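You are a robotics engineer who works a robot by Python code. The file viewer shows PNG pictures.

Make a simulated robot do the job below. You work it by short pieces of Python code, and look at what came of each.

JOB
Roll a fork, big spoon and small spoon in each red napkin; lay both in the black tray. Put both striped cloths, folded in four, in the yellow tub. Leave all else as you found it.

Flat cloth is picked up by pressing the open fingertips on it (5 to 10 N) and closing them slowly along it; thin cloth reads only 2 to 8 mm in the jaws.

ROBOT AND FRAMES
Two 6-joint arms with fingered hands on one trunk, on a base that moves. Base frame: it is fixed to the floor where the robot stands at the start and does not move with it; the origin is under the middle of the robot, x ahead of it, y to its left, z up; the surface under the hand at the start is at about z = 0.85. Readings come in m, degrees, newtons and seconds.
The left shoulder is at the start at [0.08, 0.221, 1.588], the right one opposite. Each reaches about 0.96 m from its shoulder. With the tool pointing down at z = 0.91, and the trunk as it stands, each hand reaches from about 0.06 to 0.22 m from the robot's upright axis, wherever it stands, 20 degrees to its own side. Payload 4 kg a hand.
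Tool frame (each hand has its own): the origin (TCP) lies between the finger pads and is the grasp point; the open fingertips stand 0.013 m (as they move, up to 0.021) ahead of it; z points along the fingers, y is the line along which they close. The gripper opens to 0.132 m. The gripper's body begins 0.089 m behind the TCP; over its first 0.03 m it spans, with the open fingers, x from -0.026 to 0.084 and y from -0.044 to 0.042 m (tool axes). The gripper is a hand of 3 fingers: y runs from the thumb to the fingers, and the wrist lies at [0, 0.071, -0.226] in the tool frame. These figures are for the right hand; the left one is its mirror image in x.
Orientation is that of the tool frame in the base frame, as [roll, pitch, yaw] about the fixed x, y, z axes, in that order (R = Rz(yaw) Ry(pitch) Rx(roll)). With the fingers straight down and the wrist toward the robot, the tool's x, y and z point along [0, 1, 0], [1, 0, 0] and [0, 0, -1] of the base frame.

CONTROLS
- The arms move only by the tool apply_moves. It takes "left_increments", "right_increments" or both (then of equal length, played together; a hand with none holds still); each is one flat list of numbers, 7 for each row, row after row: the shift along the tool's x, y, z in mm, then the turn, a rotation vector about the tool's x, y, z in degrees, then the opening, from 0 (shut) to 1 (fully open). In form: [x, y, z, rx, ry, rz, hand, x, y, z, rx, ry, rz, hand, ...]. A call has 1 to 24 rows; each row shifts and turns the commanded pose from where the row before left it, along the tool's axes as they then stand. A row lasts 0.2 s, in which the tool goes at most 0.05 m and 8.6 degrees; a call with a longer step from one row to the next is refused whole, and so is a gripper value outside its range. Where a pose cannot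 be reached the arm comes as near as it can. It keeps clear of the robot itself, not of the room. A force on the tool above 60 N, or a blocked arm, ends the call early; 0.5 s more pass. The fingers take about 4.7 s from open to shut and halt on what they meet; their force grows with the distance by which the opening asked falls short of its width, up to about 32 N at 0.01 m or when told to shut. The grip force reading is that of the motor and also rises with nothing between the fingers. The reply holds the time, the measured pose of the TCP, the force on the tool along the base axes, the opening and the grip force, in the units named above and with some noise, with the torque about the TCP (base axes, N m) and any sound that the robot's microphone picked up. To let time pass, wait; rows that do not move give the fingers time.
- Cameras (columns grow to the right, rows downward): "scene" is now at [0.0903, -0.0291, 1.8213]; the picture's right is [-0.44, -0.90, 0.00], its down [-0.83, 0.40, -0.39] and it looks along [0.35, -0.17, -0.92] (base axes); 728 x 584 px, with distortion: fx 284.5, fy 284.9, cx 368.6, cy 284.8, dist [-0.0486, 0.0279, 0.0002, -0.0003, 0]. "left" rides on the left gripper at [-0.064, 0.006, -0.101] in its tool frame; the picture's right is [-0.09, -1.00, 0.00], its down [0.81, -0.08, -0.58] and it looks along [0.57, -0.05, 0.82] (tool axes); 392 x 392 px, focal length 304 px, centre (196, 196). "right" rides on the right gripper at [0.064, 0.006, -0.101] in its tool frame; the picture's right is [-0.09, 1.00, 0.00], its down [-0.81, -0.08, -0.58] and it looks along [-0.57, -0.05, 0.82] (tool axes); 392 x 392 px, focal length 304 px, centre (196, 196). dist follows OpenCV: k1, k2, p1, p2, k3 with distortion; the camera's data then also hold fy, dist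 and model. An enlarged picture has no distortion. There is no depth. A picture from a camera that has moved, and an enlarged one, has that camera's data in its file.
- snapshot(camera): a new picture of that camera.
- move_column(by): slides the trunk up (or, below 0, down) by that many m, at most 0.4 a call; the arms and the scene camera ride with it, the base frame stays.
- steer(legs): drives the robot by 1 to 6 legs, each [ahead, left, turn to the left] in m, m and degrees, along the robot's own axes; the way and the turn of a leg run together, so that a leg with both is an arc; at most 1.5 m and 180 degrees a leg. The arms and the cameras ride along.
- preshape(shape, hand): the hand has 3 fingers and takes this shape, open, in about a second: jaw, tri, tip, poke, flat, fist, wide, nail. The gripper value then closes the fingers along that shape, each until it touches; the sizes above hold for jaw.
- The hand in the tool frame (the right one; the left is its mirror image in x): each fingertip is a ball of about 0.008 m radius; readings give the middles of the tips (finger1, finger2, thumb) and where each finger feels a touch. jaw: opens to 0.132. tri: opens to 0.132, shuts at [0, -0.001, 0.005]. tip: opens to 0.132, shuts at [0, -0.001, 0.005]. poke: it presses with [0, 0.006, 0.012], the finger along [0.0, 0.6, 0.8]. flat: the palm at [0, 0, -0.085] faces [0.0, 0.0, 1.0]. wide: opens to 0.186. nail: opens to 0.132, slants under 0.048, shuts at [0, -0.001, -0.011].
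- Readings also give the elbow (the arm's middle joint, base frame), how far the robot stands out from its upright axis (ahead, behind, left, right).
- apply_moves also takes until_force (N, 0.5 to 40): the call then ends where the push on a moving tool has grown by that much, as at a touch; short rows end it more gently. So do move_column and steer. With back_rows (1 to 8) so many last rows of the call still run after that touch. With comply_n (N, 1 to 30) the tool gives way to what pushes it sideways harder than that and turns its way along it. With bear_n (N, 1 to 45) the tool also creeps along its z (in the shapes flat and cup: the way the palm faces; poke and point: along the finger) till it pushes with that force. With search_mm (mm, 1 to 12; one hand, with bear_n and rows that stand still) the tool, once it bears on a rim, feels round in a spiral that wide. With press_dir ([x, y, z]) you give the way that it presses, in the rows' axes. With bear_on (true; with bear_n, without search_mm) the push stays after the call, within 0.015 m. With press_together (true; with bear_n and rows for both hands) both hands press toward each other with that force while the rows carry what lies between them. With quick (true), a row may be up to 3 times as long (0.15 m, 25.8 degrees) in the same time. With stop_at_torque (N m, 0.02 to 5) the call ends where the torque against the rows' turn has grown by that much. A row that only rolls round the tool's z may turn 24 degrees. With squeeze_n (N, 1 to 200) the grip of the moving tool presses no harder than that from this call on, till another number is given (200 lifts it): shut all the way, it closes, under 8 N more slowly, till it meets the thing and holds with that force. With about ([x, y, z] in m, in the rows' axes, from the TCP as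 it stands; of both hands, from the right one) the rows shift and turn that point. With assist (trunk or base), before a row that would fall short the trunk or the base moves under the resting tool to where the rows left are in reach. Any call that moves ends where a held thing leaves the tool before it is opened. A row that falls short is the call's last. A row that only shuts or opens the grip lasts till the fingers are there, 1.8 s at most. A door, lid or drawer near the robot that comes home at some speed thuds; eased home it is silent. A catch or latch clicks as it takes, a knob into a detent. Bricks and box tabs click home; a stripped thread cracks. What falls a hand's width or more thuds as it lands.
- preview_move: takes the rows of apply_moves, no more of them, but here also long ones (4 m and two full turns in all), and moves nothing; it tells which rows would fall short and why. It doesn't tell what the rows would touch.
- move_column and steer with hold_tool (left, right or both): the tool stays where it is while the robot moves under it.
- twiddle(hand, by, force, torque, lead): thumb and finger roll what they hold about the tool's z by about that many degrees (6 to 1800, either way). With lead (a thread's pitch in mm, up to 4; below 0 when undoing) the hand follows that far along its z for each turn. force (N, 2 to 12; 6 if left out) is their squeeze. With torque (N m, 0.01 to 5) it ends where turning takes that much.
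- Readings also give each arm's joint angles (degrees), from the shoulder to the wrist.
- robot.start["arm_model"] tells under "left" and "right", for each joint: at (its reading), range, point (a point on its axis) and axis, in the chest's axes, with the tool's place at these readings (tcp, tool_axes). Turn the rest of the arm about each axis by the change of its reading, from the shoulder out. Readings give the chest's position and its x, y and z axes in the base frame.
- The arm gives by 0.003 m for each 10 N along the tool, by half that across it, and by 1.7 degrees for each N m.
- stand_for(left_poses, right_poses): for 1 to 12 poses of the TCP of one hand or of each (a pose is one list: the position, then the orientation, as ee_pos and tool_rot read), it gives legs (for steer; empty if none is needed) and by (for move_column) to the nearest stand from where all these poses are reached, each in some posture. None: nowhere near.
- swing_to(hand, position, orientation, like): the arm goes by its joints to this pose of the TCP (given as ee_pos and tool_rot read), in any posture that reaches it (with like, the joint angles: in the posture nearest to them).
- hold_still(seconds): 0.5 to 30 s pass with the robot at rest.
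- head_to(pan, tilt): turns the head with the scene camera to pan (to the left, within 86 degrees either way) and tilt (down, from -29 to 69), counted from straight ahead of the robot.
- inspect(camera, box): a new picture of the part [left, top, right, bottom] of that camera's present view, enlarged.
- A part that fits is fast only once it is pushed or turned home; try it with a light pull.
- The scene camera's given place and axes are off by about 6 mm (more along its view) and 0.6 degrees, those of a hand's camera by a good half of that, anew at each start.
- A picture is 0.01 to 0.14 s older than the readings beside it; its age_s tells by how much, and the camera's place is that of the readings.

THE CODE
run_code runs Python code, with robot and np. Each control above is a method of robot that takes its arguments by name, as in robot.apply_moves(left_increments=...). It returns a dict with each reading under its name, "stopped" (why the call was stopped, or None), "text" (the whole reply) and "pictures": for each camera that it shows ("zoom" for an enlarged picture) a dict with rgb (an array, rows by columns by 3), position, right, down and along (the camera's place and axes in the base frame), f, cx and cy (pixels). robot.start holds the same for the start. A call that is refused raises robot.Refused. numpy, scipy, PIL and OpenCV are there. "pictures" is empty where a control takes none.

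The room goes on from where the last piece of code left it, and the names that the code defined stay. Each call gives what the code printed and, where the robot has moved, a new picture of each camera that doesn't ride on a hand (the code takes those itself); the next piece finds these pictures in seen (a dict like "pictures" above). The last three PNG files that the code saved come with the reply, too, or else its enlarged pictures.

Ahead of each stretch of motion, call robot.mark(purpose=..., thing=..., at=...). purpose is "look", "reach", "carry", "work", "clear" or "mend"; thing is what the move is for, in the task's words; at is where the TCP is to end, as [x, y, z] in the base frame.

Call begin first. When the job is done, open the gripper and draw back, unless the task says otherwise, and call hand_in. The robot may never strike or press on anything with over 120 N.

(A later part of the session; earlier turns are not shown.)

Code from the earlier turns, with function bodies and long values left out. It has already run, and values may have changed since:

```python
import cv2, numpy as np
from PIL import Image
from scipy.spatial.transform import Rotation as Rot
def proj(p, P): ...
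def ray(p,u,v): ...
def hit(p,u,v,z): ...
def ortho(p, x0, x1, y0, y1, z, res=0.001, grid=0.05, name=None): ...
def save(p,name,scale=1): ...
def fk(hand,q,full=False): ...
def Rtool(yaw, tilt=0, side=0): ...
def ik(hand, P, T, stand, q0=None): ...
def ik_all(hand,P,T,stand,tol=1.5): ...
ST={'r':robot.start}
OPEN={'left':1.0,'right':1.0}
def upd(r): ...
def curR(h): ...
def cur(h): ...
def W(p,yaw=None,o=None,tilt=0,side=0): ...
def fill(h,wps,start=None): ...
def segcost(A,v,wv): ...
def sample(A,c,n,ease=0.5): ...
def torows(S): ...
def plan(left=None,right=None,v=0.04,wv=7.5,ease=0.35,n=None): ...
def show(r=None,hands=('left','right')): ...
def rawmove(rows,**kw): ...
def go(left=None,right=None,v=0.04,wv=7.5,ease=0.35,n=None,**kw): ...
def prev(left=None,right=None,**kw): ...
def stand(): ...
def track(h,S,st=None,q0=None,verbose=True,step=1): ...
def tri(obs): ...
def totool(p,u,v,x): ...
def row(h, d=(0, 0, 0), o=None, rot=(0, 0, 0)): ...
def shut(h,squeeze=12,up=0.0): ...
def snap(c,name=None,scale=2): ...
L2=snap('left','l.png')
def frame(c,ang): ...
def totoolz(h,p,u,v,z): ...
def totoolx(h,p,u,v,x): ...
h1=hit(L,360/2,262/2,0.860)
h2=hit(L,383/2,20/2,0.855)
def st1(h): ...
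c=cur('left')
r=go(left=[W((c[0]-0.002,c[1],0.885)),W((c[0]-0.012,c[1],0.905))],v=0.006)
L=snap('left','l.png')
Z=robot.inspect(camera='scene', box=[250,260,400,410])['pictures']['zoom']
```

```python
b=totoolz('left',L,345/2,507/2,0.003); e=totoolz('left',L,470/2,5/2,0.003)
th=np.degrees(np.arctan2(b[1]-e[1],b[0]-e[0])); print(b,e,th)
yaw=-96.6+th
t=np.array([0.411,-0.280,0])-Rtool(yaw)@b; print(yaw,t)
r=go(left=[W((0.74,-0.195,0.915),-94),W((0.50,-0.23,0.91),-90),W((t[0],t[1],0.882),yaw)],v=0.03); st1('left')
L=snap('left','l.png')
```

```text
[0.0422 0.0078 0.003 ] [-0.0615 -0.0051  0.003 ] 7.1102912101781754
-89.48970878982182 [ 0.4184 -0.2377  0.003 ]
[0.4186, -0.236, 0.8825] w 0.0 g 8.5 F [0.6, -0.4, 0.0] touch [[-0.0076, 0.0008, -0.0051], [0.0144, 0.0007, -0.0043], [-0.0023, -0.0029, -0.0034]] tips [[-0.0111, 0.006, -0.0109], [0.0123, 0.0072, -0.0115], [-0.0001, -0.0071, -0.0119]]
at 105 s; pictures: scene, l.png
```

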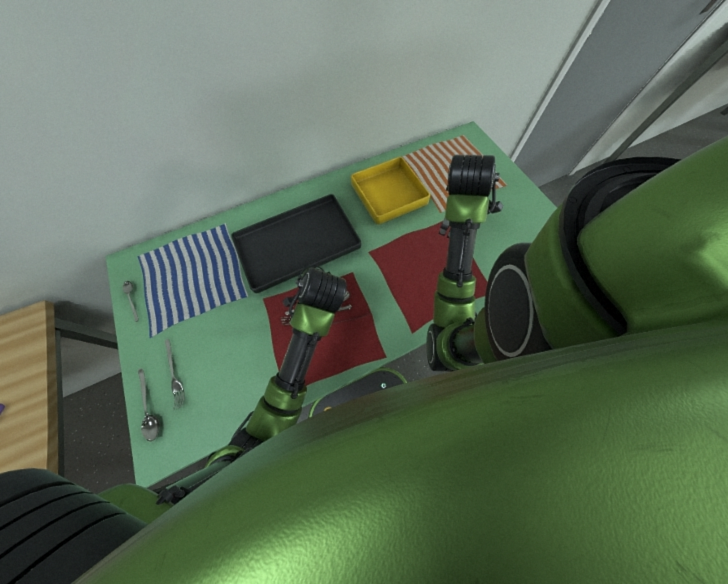

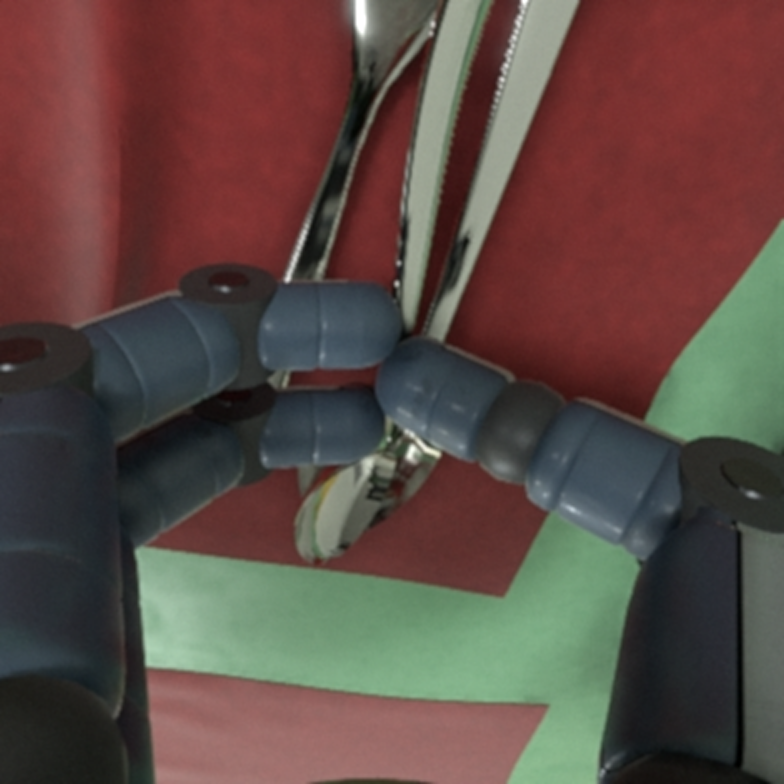

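```python
c=cur('left')
r=go(left=[W((0.416,-0.2365,0.868),c[3])],v=0.004,ease=0,until_force=3); st1('left')
robot.mark(purpose='clear',thing='small spoon',at=[0.41,-0.238,0.89])
r=rawmove({'left':np.array([row('left',o=0.16)])})
c=cur('left')
r=go(left=[W((c[0]-0.004,c[1]-0.003,0.885),c[3]-5,0.25)],v=0.008); st1('left')
L=snap('left','l.png')
ortho(L,0.33,0.50,-0.36,-0.15,0.858,res=0.00025,grid=0.01,name='a.png')
```

```text
[0.416, -0.2363, 0.8682] w 0.0 g 8.0 F [0.0, -0.2, 0.6] touch [[-0.0075, 0.0008, -0.005], [0.0145, 0.001, -0.0051], [-0.0016, -0.0027, -0.004]] tips [[-0.0111, 0.006, -0.0109], [0.0123, 0.0072, -0.0115], [-0.0001, -0.0071, -0.0119]]
[0.4123, -0.2391, 0.8849] w 0.0332 g 0.1 F [0.0, -0.3, -0.6] touch None tips [[-0.0114, 0.0245, -0.0111], [0.0116, 0.0232, -0.0117], [0.0, -0.026, -0.0117]]
at 109 s; pictures: scene, l.png, a.png
```

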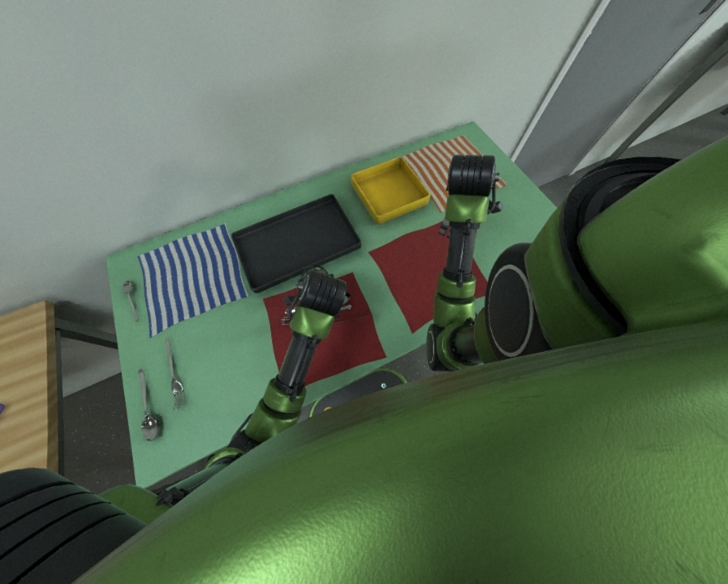

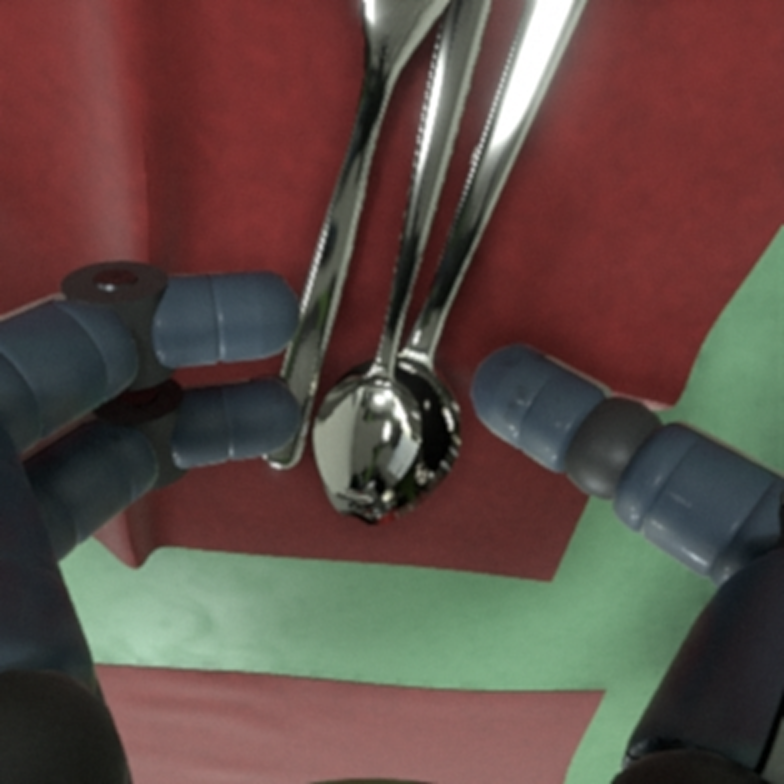

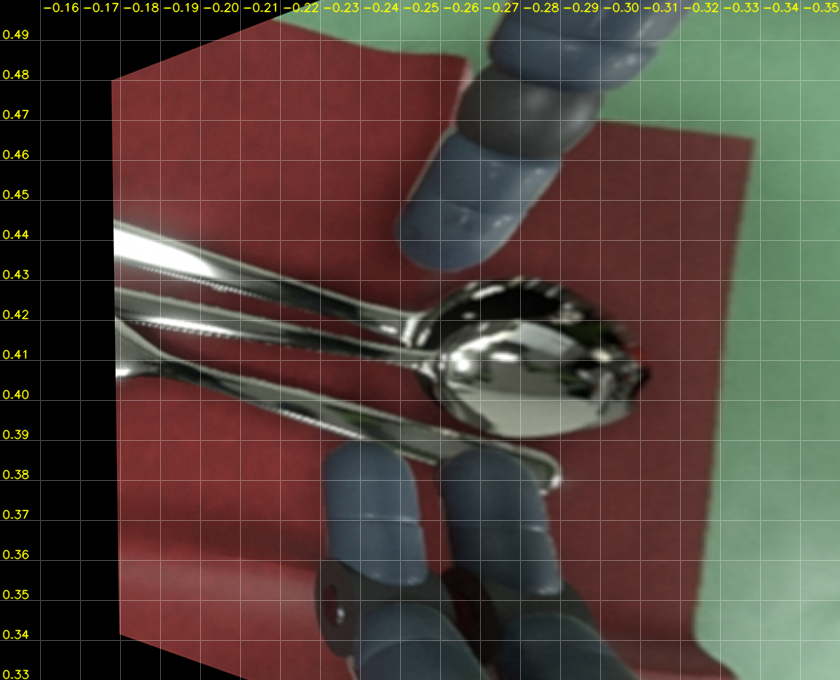

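```python
pl=(0.478,-0.112,0.905); pr=(0.440,-0.335,0.905)
S,rows=plan(left=[W((0.44,-0.19,0.905),-96),W(pl,-99)],right=[W((0.42,-0.48,0.96),235,0.25),W(pr,257.5,0.2)])
e1,Q=track('left',S['left'][::3]); e2,Q=track('right',S['right'][::3])
if max(e1,e2)<2:
    robot.mark(purpose='reach',thing='red napkin, far edge',at=list(pl))
    r=rawmove(rows); r=upd(robot.preshape(shape='jaw',hand='left')); OPEN['left']=1.0
    show(r)
    L=snap('left'); R=snap('right')
    a=ortho(L,0.33,0.56,-0.25,-0.04,0.8535,res=0.0004,grid=0.02); b=ortho(R,0.33,0.56,-0.41,-0.20,0.8535,res=0.0004,grid=0.02)
    Image.fromarray(np.hstack([a,b])).save('a.png'); Image.fromarray(np.hstack([L['rgb'],R['rgb']])).resize((1568,784)).save('b.png')
```

```text
[  0.412  -0.239   0.885 -94.5     0.2     0.1  ] [ -48.   -4.  118.  -29.  -86. -137.] 0.0
[  0.427  -0.213   0.9   -95.232   0.046   0.023] [ -43.   -5.  122.  -26.  -86. -143.] 0.0
[  0.455  -0.16    0.905 -97.105   0.      0.   ] [ -32.   -7.  125.  -19.  -83. -153.] 0.0
[  0.478  -0.112   0.905 -99.      0.      0.   ] [ -22.   -8.  126.  -12.  -80. -164.] 0.0
[  0.396  -0.624   1.001 210.     -0.1     0.2  ] [  26.    1.  135.  -18.  -99. -161.] 0.0
[  0.411  -0.54    0.979 224.901  -0.023   0.046] [  14.   -6.  138.  -17.  -95. -161.] 0.0
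[  0.429  -0.416   0.938 245.28    0.      0.   ] [  -8.  -12.  135.  -17.  -87. -157.] 0.0
[  0.44   -0.335   0.905 257.5     0.      0.   ] [ -22.  -11.  129.  -18.  -82. -154.] 0.0
t 112.7 stopped: None | base [0.0369, -0.1732, -5.0] chest z 1.3793
  left [ 0.4784 -0.1129  0.9046] [-99.1  -0.2  -0.1] w 0.1311 g 0.0 F [0.4, -0.7, 0.4] q [-22.7, -7.7, 0.0, 125.8, -12.2, -79.6, -163.4]
  right [ 0.4403 -0.3354  0.9046] [257.3  -0.3  -0. ] w 0.0264 g 0.0 F [0.1, 0.2, 0.1] q [-21.3, -11.2, 0.0, 129.1, -18.5, -81.7, -154.3]
at 113 s; pictures: scene, a.png, b.png
```

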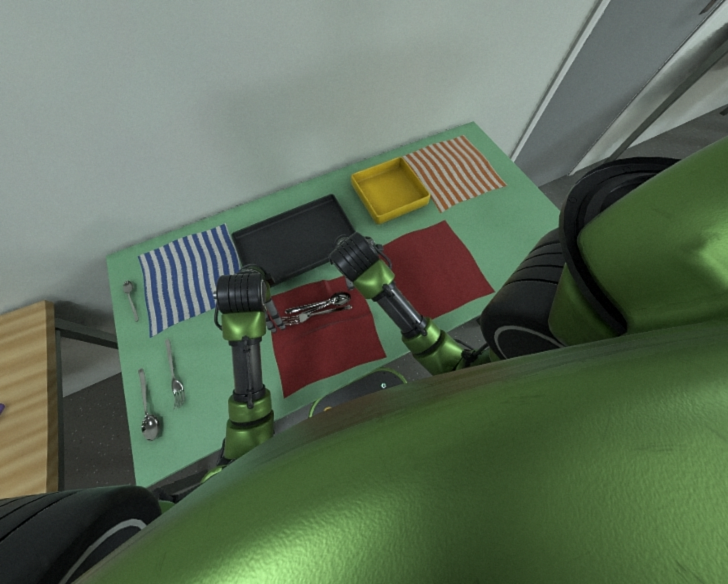

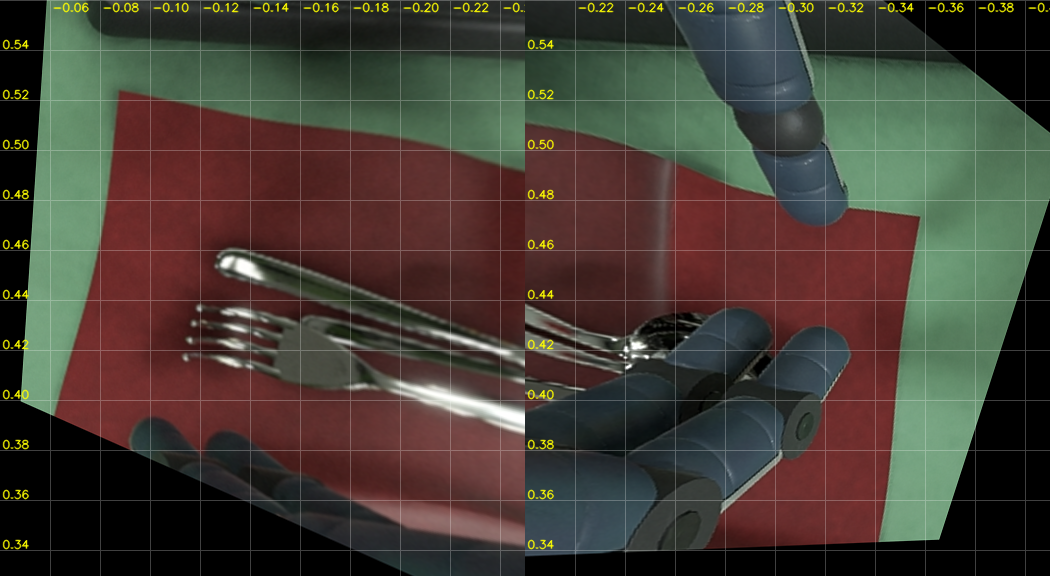

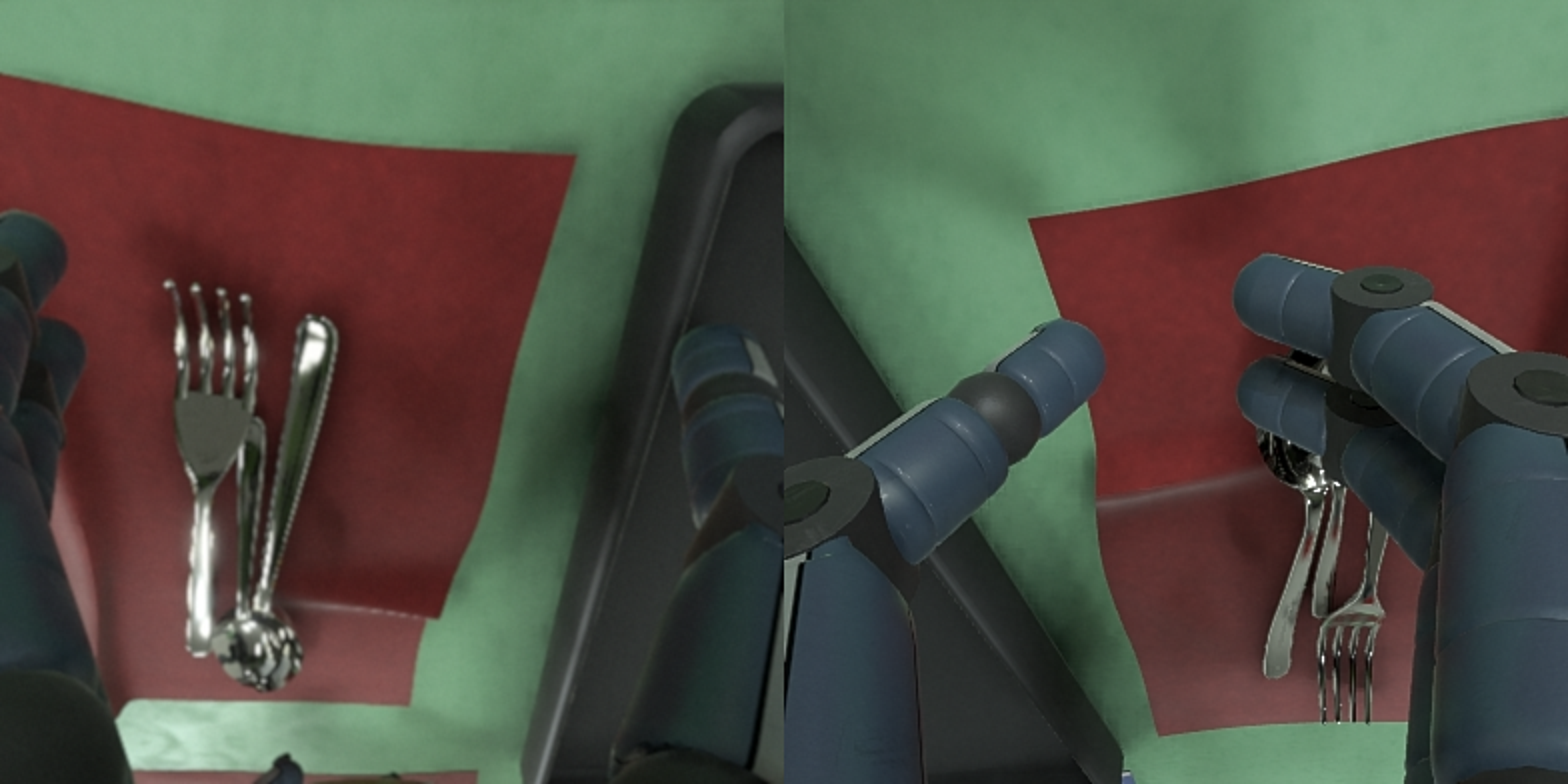

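```python
def tipsworld(h,r=None):
    r=r or ST['r']; R=Rot.from_euler('xyz',r[h+'_tool_rot'],degrees=True).as_matrix()
    return np.array(r[h+'_ee_pos'])+np.array(r[h+'_fingertips'])@R.T
def overlay_tips(h,p,T,name,scale=2):
    im=cv2.resize(p['rgb'],None,fx=scale,fy=scale,interpolation=cv2.INTER_CUBIC)
    for t in T:
        uv=proj(p,t); d=(t-p['position'])@p['along']; rad=p['f']*0.008/d
        cv2.circle(im,(int((uv[0]+0.5)*scale),int((uv[1]+0.5)*scale)),int(rad*scale),(255,255,0),1,cv2.LINE_AA); print(h,uv*scale,rad*scale)
    Image.fromarray(im).save(name)
rr=robot.inspect(camera='right', box=[105,100,305,230]); RZ=rr['pictures']['zoom']
print(rr.keys())
overlay_tips('right',RZ,tipsworld('right'),'a.png')
# left: earlier picture L2 (jaw, opening 0.022)
rL2={'left_ee_pos':[0.463,0.0053,0.866],'left_tool_rot':[179.9,0.0,-0.1],'left_fingertips':[[-0.012,0.019,0.0047],[0.012,0.019,0.0047],[0,-0.020,0.004]]}
overlay_tips('left',L2,tipsworld('left',rL2),'b.png',3)
```

```text
dict_keys(['stopped', 'text', '1.96 times; it has an f, cx and cy of its own', 'pictures'])
right [564.8382 305.1296] 82.18083857943957
right [554.11   509.1442] 73.496808053069
right [151.9531 447.26  ] 76.11291122302553
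left [441.2531 440.2409] 63.01516239510315
left [441.1793 593.5191] 56.325032440104806
left [728.1823 546.501 ] 58.74941040113043
at 113 s; pictures: a.png, b.png
```

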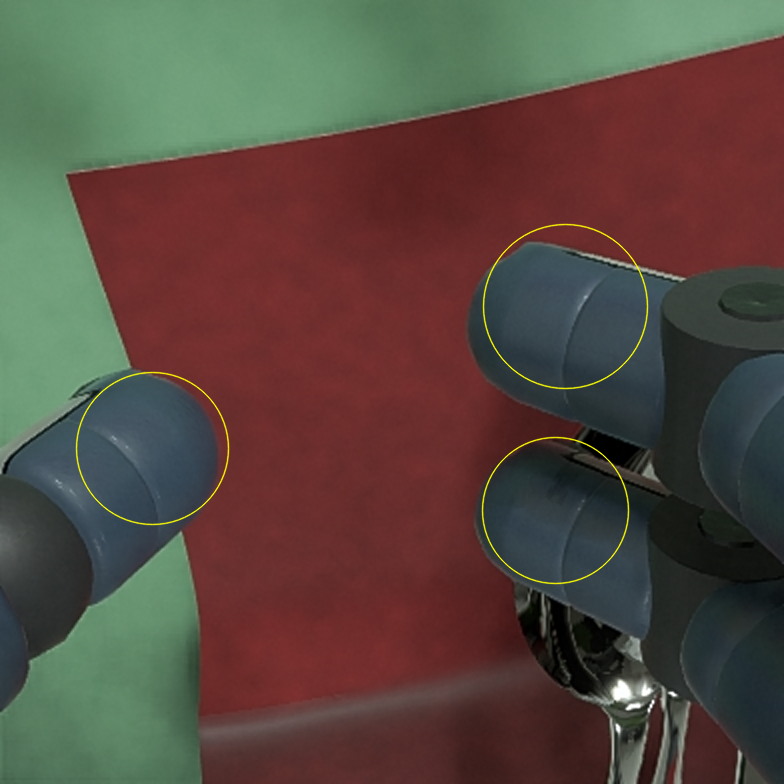

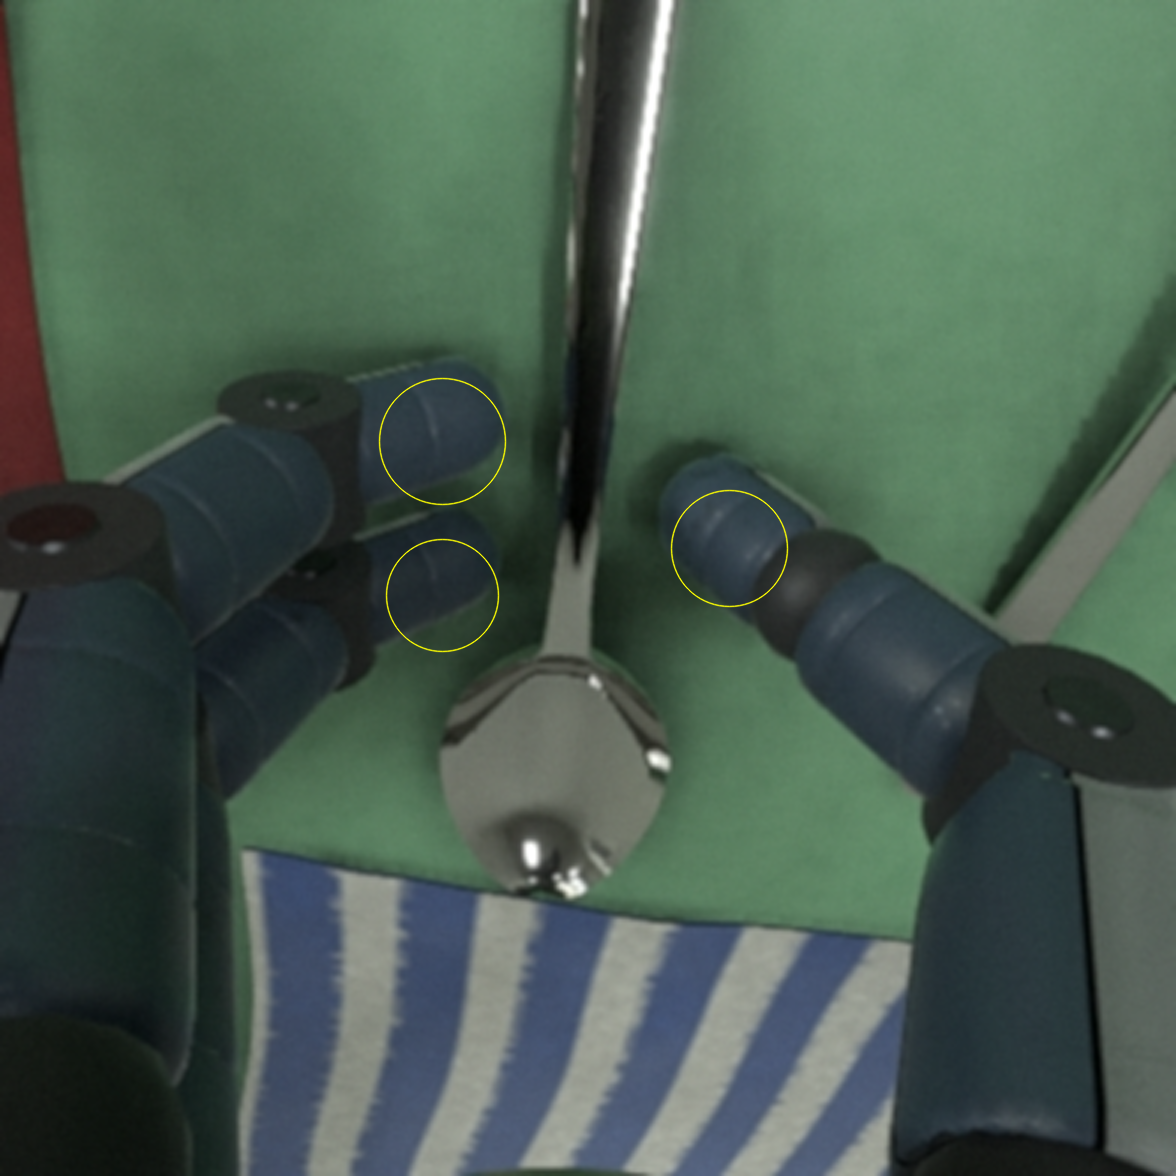

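```python
CAL={'left':(0.0005,0.0035),'right':(0.0012,-0.0007)}
def fixcam(p,c):
    if c in CAL: p=dict(p); p['position']=p['position']+CAL[c][0]*p['right']+CAL[c][1]*p['down']
    return p
def snap(c,name=None,scale=2):
    p=fixcam(robot.snapshot(camera=c)['pictures'][c],c)
    if name: save(p,name,scale)
    return p
def both(name='b.png'):
    L=snap('left'); R=snap('right'); Image.fromarray(np.hstack([L['rgb'],R['rgb']])).resize((1568,784),Image.BICUBIC).save(name); return L,R
def pinch(hands,w0,force=6,follow=1.0,squeeze=15):
    # follow=+1: the two fingers stay put and the thumb travels; -1: the thumb stays put
    ws=list(np.arange(w0-0.004,0.003,-0.004))+[0.0]
    out={}
    for h in hands:
        f=follow[h] if isinstance(follow,dict) else follow
        rows=[[0,0,0,0,0,0,w0/0.132]]*3; last=w0
        for w in ws:
            rows.append([0,f*(last-w)*500,0,0,0,0,w/0.132]); last=w
        rows+=[[0,0,0,0,0,0,0]]*2
        out[h]=np.array(rows,float)
    r=rawmove(out,bear_n=force,squeeze_n=squeeze)
    for h in hands: st1(h)
    return r
r=go(left=[W((0.4905,-0.114,0.895),-99,0.2)],right=[W((0.4495,-0.338,0.895),257.5,0.2)],n=3)
r=rawmove({'left':np.array([row('left',o=0.2)]*3)}); st1('left')
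r=go(left=[W((0.4905,-0.114,0.868),-99)],right=[W((0.4495,-0.338,0.868),257.5)],v=0.005,ease=0,until_force=4); st1('left'); st1('right')
L,R=both()
```

```text
[0.4907, -0.1142, 0.8954] w 0.0257 g 0.0 F [0.0, 0.1, 0.4] touch None tips [[-0.0116, 0.0213, 0.0054], [0.0124, 0.0216, 0.0042], [-0.0003, -0.0217, 0.0032]]
[0.4901, -0.1143, 0.8678] w 0.0254 g 0.1 F [0.2, -0.3, 0.5] touch None tips [[-0.0116, 0.0213, 0.0054], [0.0124, 0.0216, 0.0042], [-0.0003, -0.0217, 0.0032]]
[0.4492, -0.338, 0.8675] w 0.0264 g 0.0 F [-0.2, -0.3, 0.5] touch None tips [[0.0122, 0.0214, 0.0049], [-0.0119, 0.0204, 0.0047], [-0.0001, -0.0217, 0.0048]]
at 117 s; pictures: scene, b.png
```

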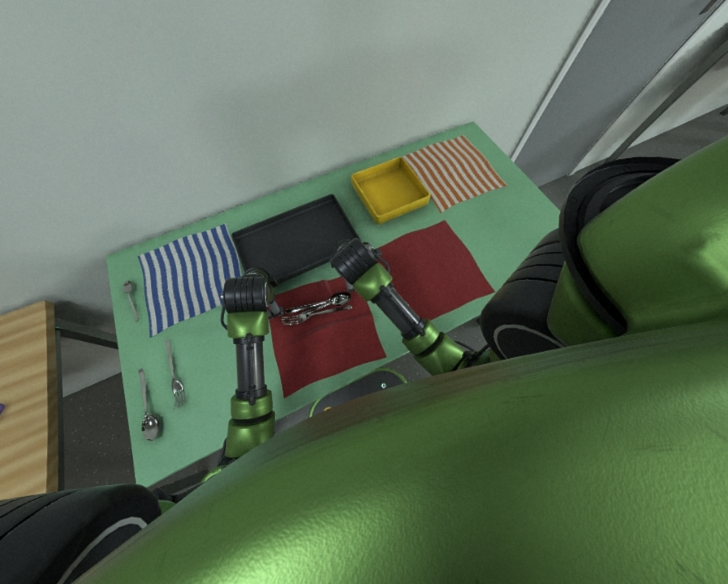

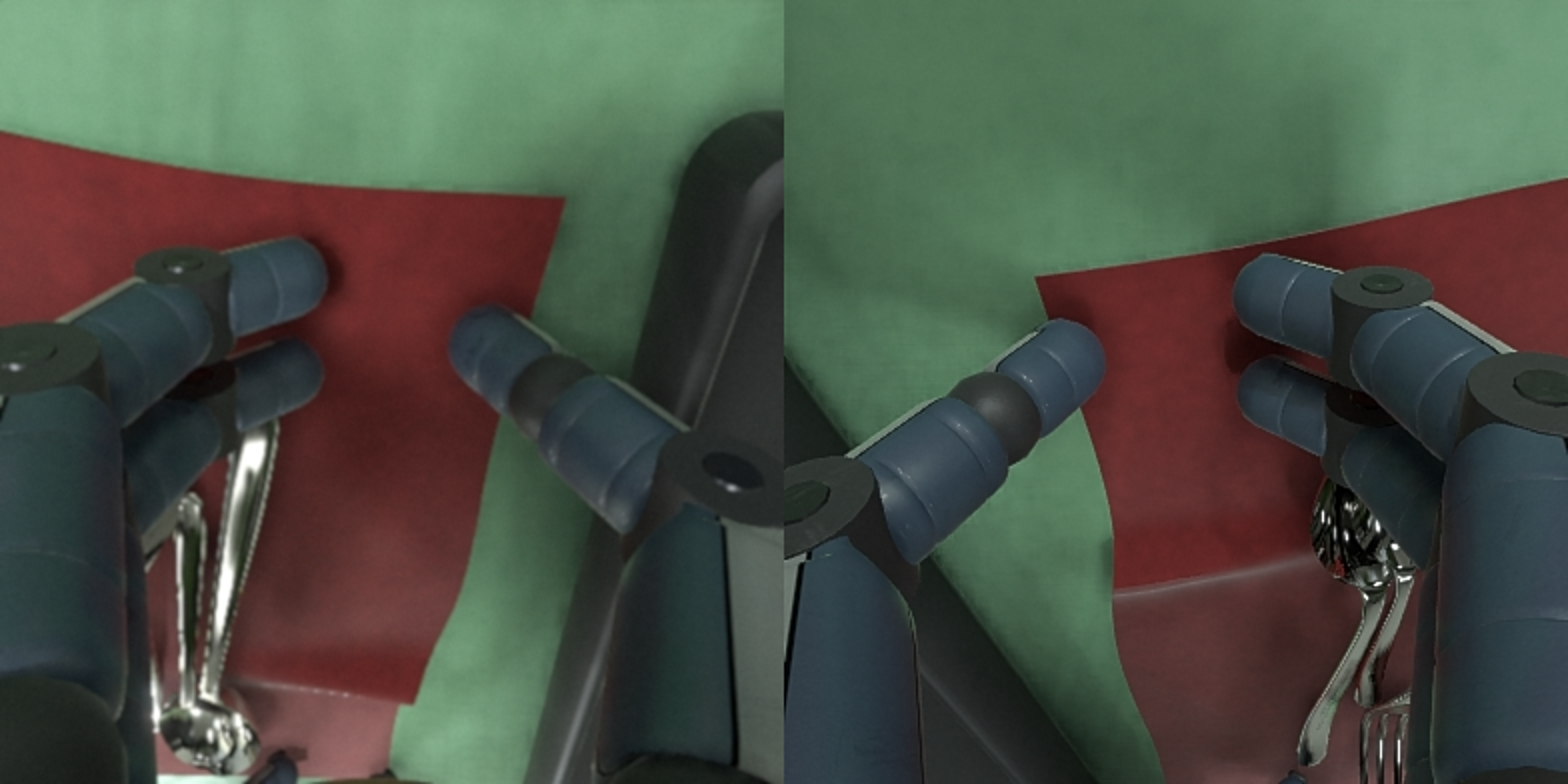

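```python
robot.mark(purpose='work',thing='red napkin, pinch up far edge',at=[0.478,-0.112,0.865])
r=rawmove({'left':np.array([[0,0,1,0,0,0,0.2]]),'right':np.array([[0,2,1,0,0,0,0.2]])})
r=pinch(['left','right'],0.0264); print(r['text'][-300:])
L,R=both()
```

```text
[0.4779, -0.1123, 0.8622] w 0.0087 g 15.0 F [0.7, -0.1, 6.4] touch None tips [[-0.0122, 0.006, 0.0019], [0.0123, 0.0074, 0.0024], [0.0004, -0.0045, 0.0002]]
[0.4351, -0.3347, 0.864] w 0.0 g 14.8 F [0.2, -0.2, 5.8] touch None tips [[0.0119, 0.0007, 0.0037], [-0.0128, 0.0003, 0.0034], [0.0003, -0.006, 0.0036]]
0, -10.0]
trunk travel left (down, up): [-0.632, 0.208]
robot x, y, heading: [0.0368, -0.1732, -5.0]
stands out: [0.49, 0.29, 0.31, 0.31]
chest position: [0.0365, -0.1723, 1.3793]
chest axes: [[0.9962, -0.0869, -0.0007], [0.0869, 0.9962, 0.0001], [0.0007, -0.0002, 1.0]]
head pan, tilt: [-25.9, 66.6]
at 121 s; pictures: scene, b.png
```

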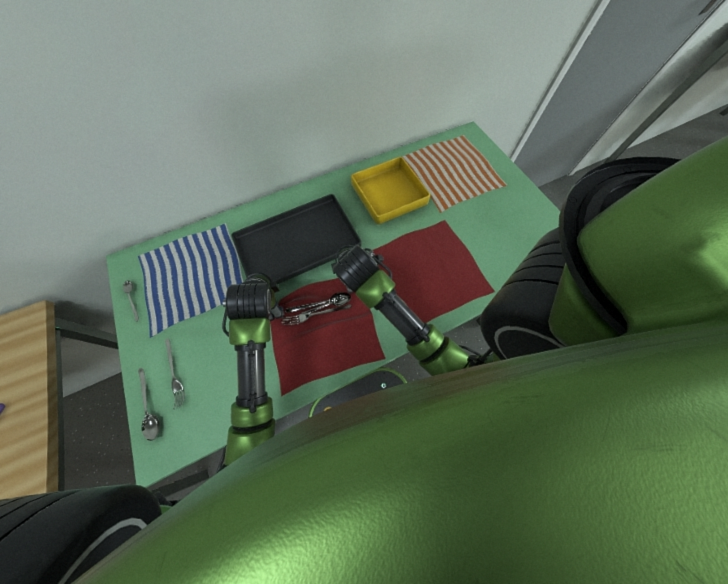

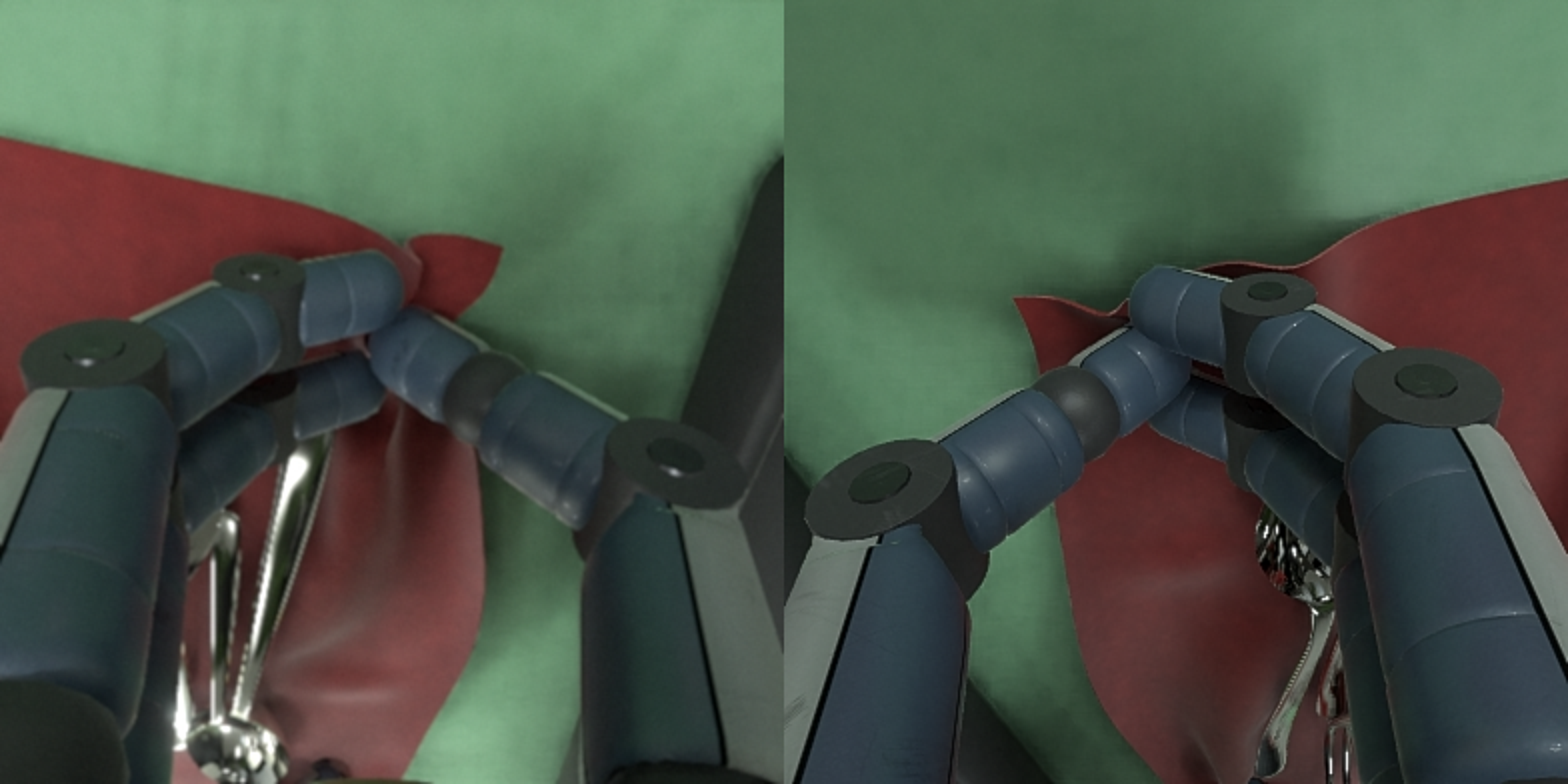

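```python
robot.mark(purpose='work',thing='red napkin, fold edge over cutlery',at=[0.44,-0.108,0.885])
cl=cur('left'); cr=cur('right')
r=go(left=[W((cl[0]-0.002,cl[1],0.882))],right=[W((cr[0]-0.002,cr[1],0.882))],v=0.006); st1('left'); st1('right')
L,R=both()
Z=robot.inspect(camera='scene', box=[250,260,400,410])['pictures']['zoom']; save(Z,'a.png')
```

```text
[0.4753, -0.1123, 0.8793] w 0.0065 g 15.0 F [0.2, -0.7, -0.6] touch None tips [[-0.012, 0.0063, 0.0022], [0.0123, 0.0074, 0.0024], [0.0001, -0.0041, 0.0009]]
[0.4328, -0.3349, 0.88] w 0.0 g 3.1 F [-0.2, -0.1, -0.3] touch None tips [[0.0123, 0.0028, 0.0041], [-0.0121, 0.0019, 0.0052], [-0.0003, -0.0049, 0.003]]
at 122 s; pictures: scene, b.png, a.png
```

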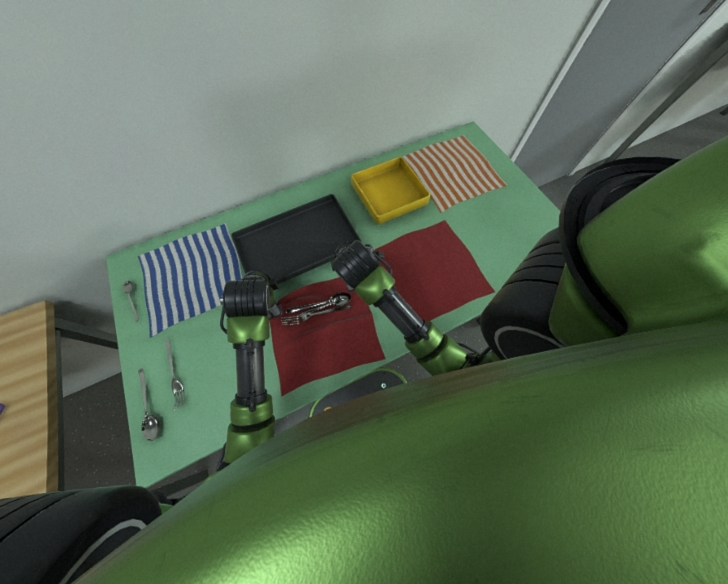

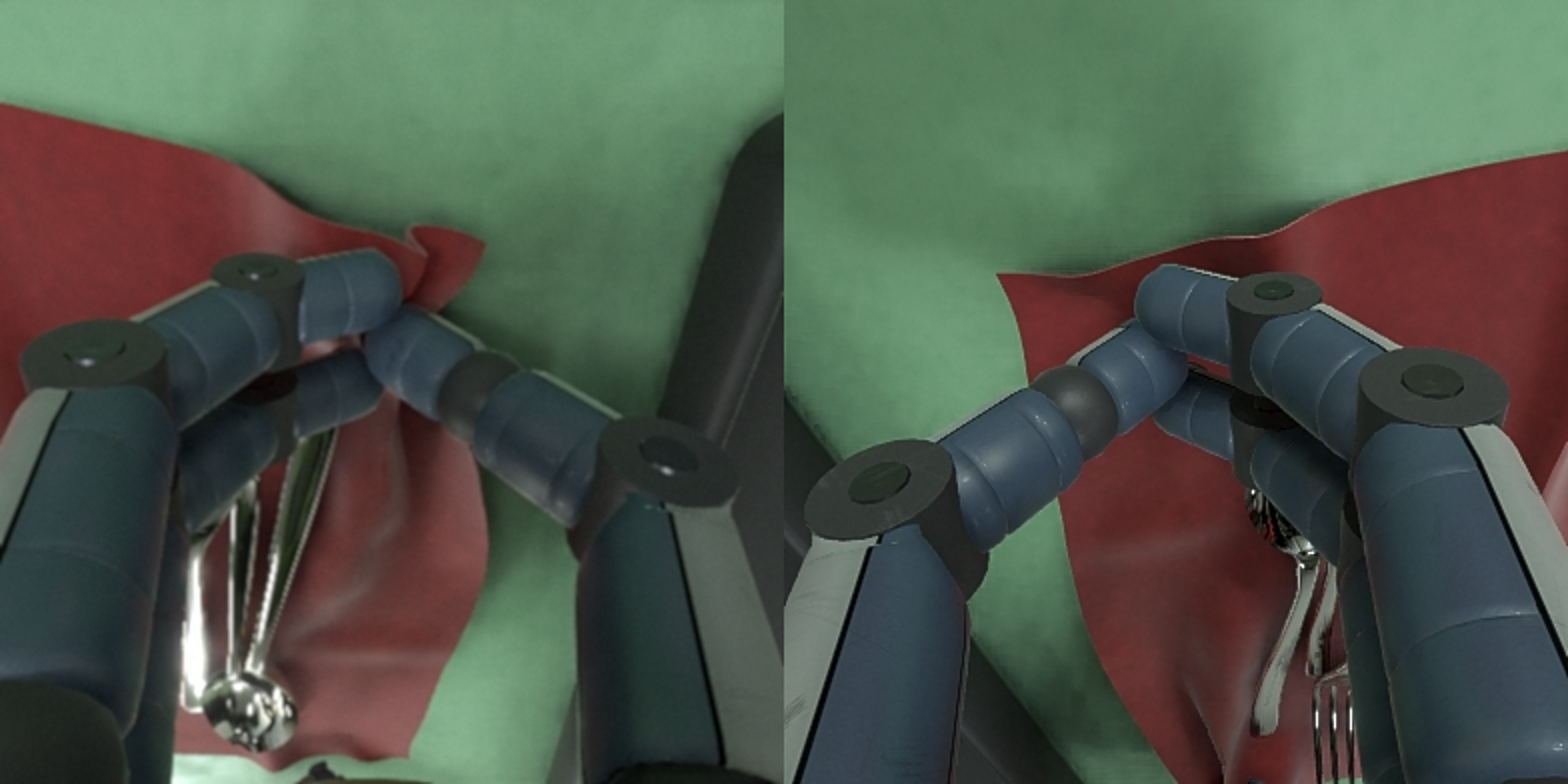

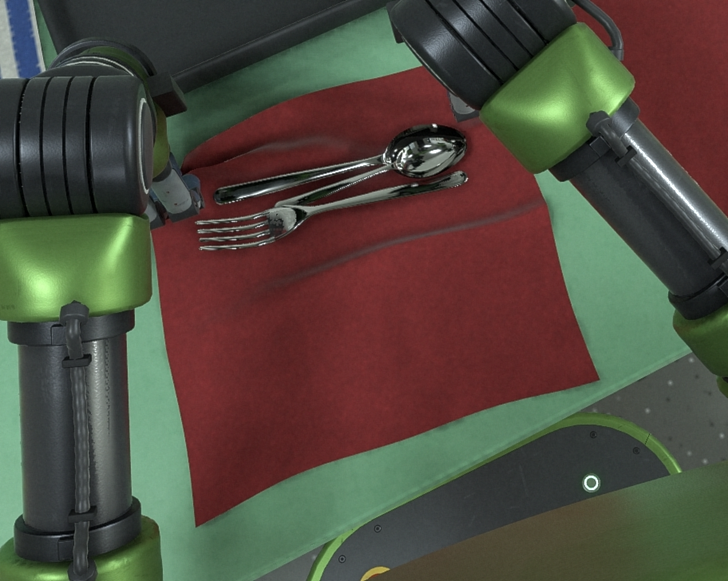

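```python
a=ortho(R,0.35,0.53,-0.39,-0.21,0.8545,res=0.0003,grid=0.01); b=ortho(Z,0.35,0.53,-0.39,-0.21,0.8605,res=0.0003,grid=0.01)
Image.fromarray(np.hstack([a,b])).save('a.png')
```

```text
at 122 s; pictures: a.png
```

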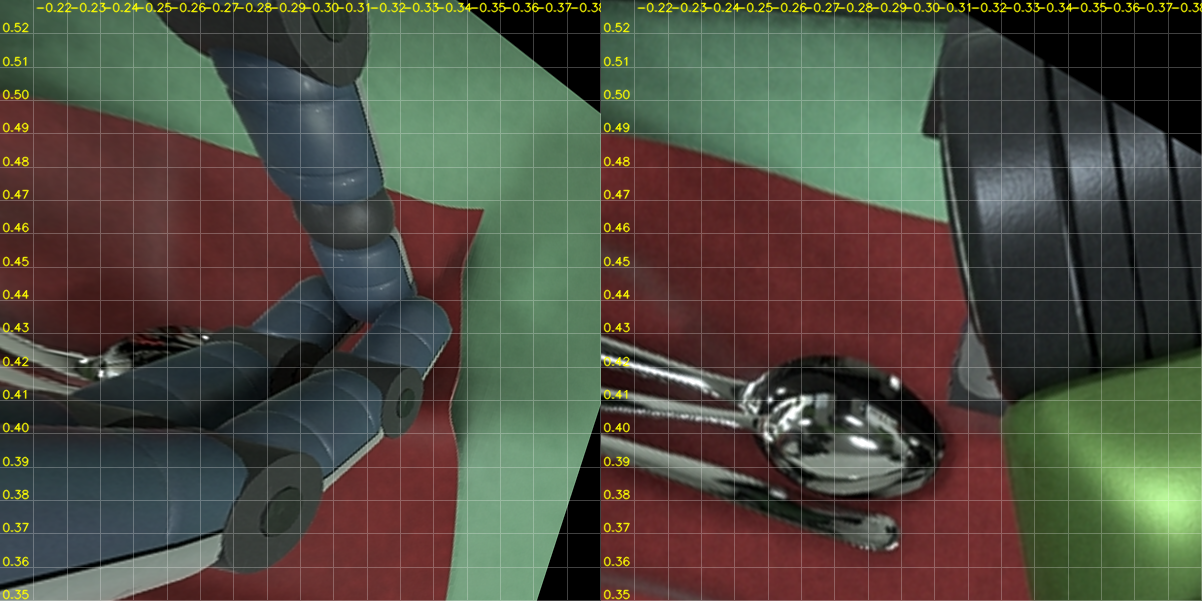

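```python
robot.mark(purpose='mend',thing='red napkin, far right corner',at=[0.441,-0.334,0.865])
r=go(right=[W((0.441,-0.3335,0.878),264,0.19),W((0.441,-0.3335,0.8675),264,0.19)],n=7); st1('right')
R=snap('right','a.png')
r=pinch(['right'],0.025,force=8,follow=0.6)
L,R=both()
```

```text
[0.441, -0.333, 0.8677] w 0.026 g 0.0 F [0.3, -0.6, 0.6] touch None tips [[0.012, 0.0212, 0.0058], [-0.0118, 0.021, 0.0059], [-0.0004, -0.0217, 0.0048]]
[0.4355, -0.3326, 0.8618] w 0.0087 g 15.2 F [1.4, -1.4, 8.6] touch None tips [[0.0125, 0.0051, 0.0024], [-0.0122, 0.0062, 0.0017], [0.0008, -0.0072, 0.0004]]
at 127 s; pictures: scene, a.png, b.png
```

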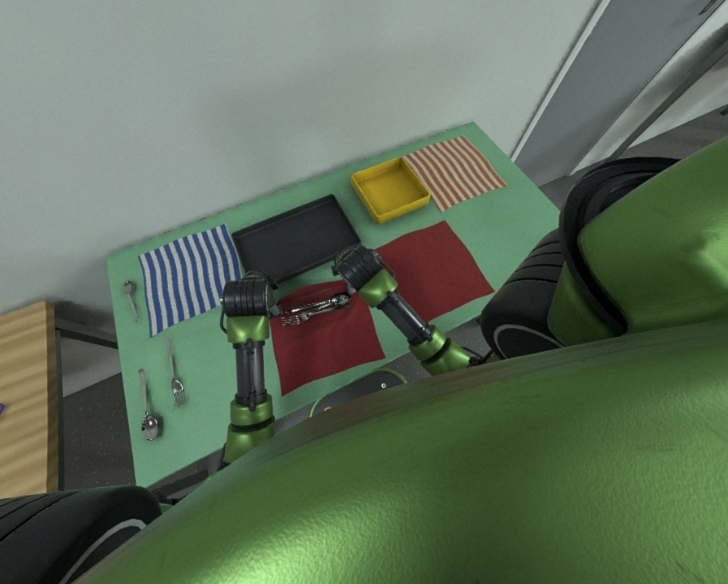

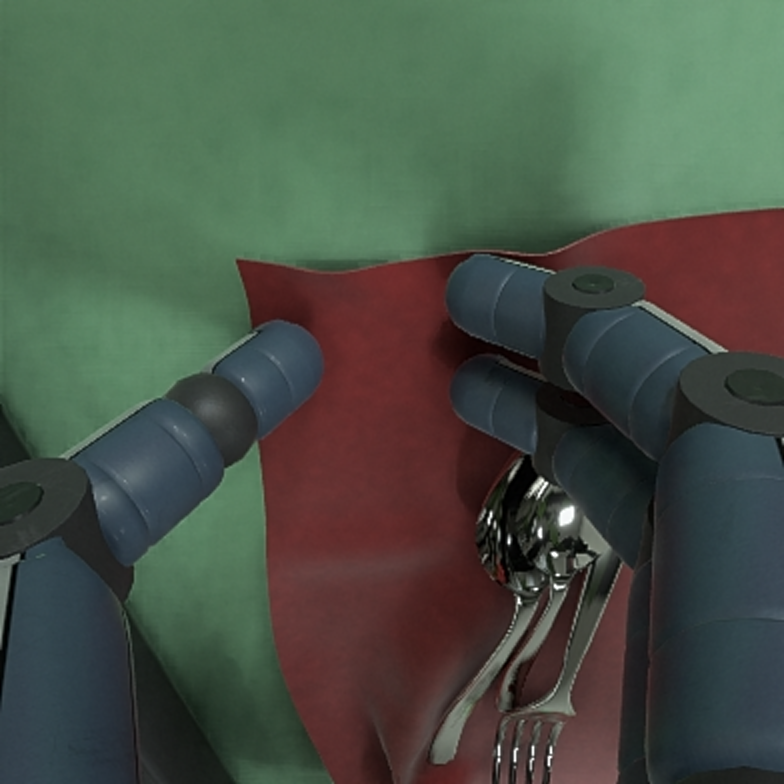

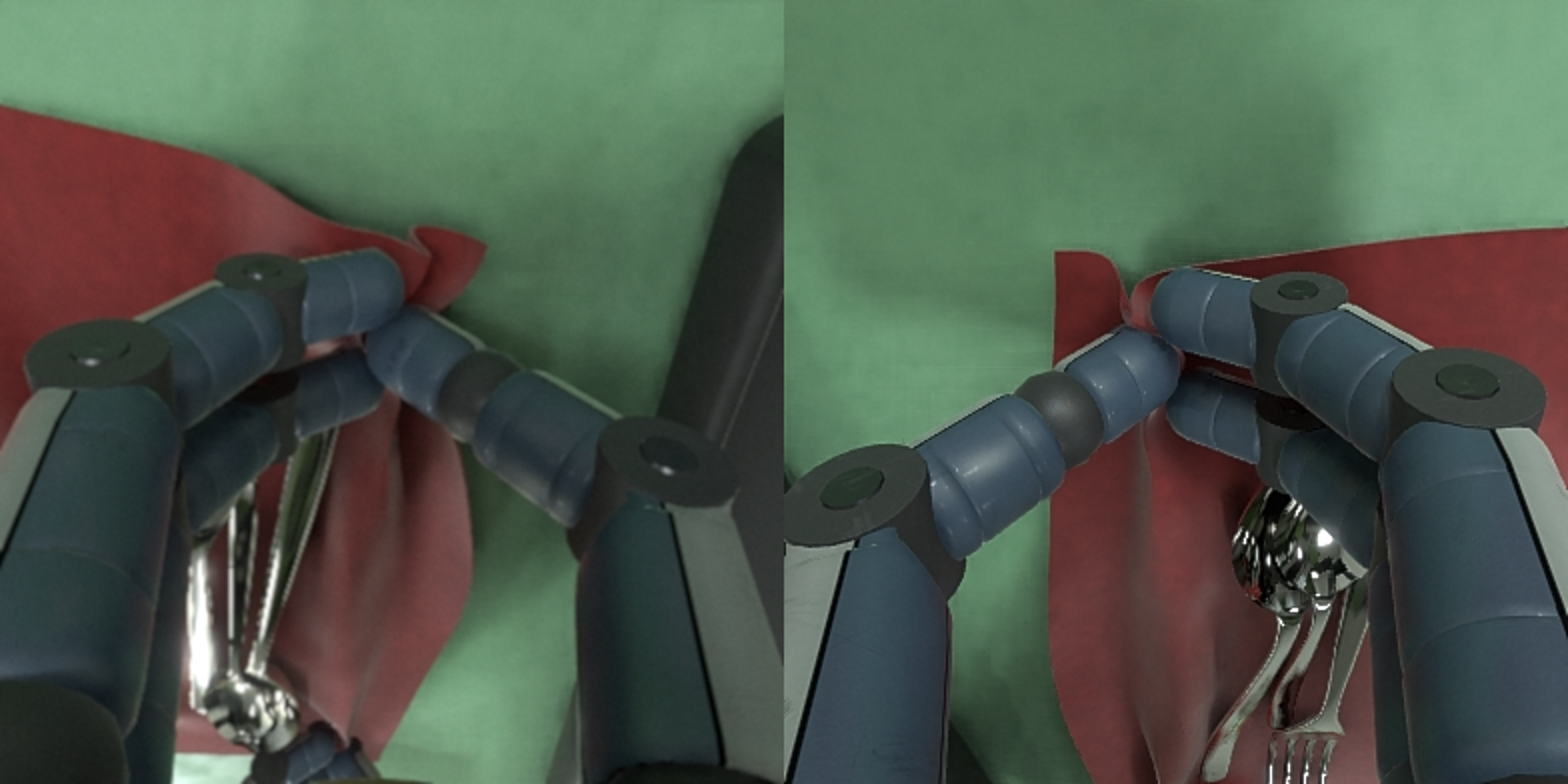

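```python
robot.mark(purpose='work',thing='red napkin, fold edge over cutlery',at=[0.389,-0.09,0.888])
u=np.array([np.cos(np.radians(-12)),np.sin(np.radians(-12)),0]); w=np.array([-u[1],u[0],0])
pl0=np.array([0.4753,-0.1123,0]); pr0=np.array([0.4355,-0.3326,0]); up=np.array([0,0,1.])
def fp(p0,s,sp,z): return p0-s*u+sp*w+z*up
r=go(left=[W(fp(pl0,0.008,0.002,0.893),-99),W(fp(pl0,0.035,0.004,0.903),-99),W(fp(pl0,0.06,0.004,0.900),-99)],
     right=[W(fp(pr0,0.008,-0.002,0.893),263),W(fp(pr0,0.035,-0.004,0.903),261),W(fp(pr0,0.06,-0.004,0.900),260)],v=0.008)
st1('left'); st1('right')
L,R=both()
Z=robot.inspect(camera='scene', box=[250,260,400,410])['pictures']['zoom']; save(Z,'a.png')
```

```text
[0.418, -0.0965, 0.9003] w 0.0053 g 15.0 F [0.4, -1.4, 0.5] touch None tips [[-0.012, 0.0063, 0.0022], [0.0123, 0.0074, 0.0024], [0.0003, -0.0057, 0.0006]]
[0.3745, -0.3242, 0.8975] w 0.0037 g 15.1 F [0.5, 0.5, -0.1] touch None tips [[0.0127, 0.0045, 0.0033], [-0.0121, 0.0058, 0.0036], [0.0003, -0.005, 0.0021]]
at 130 s; pictures: scene, b.png, a.png
```

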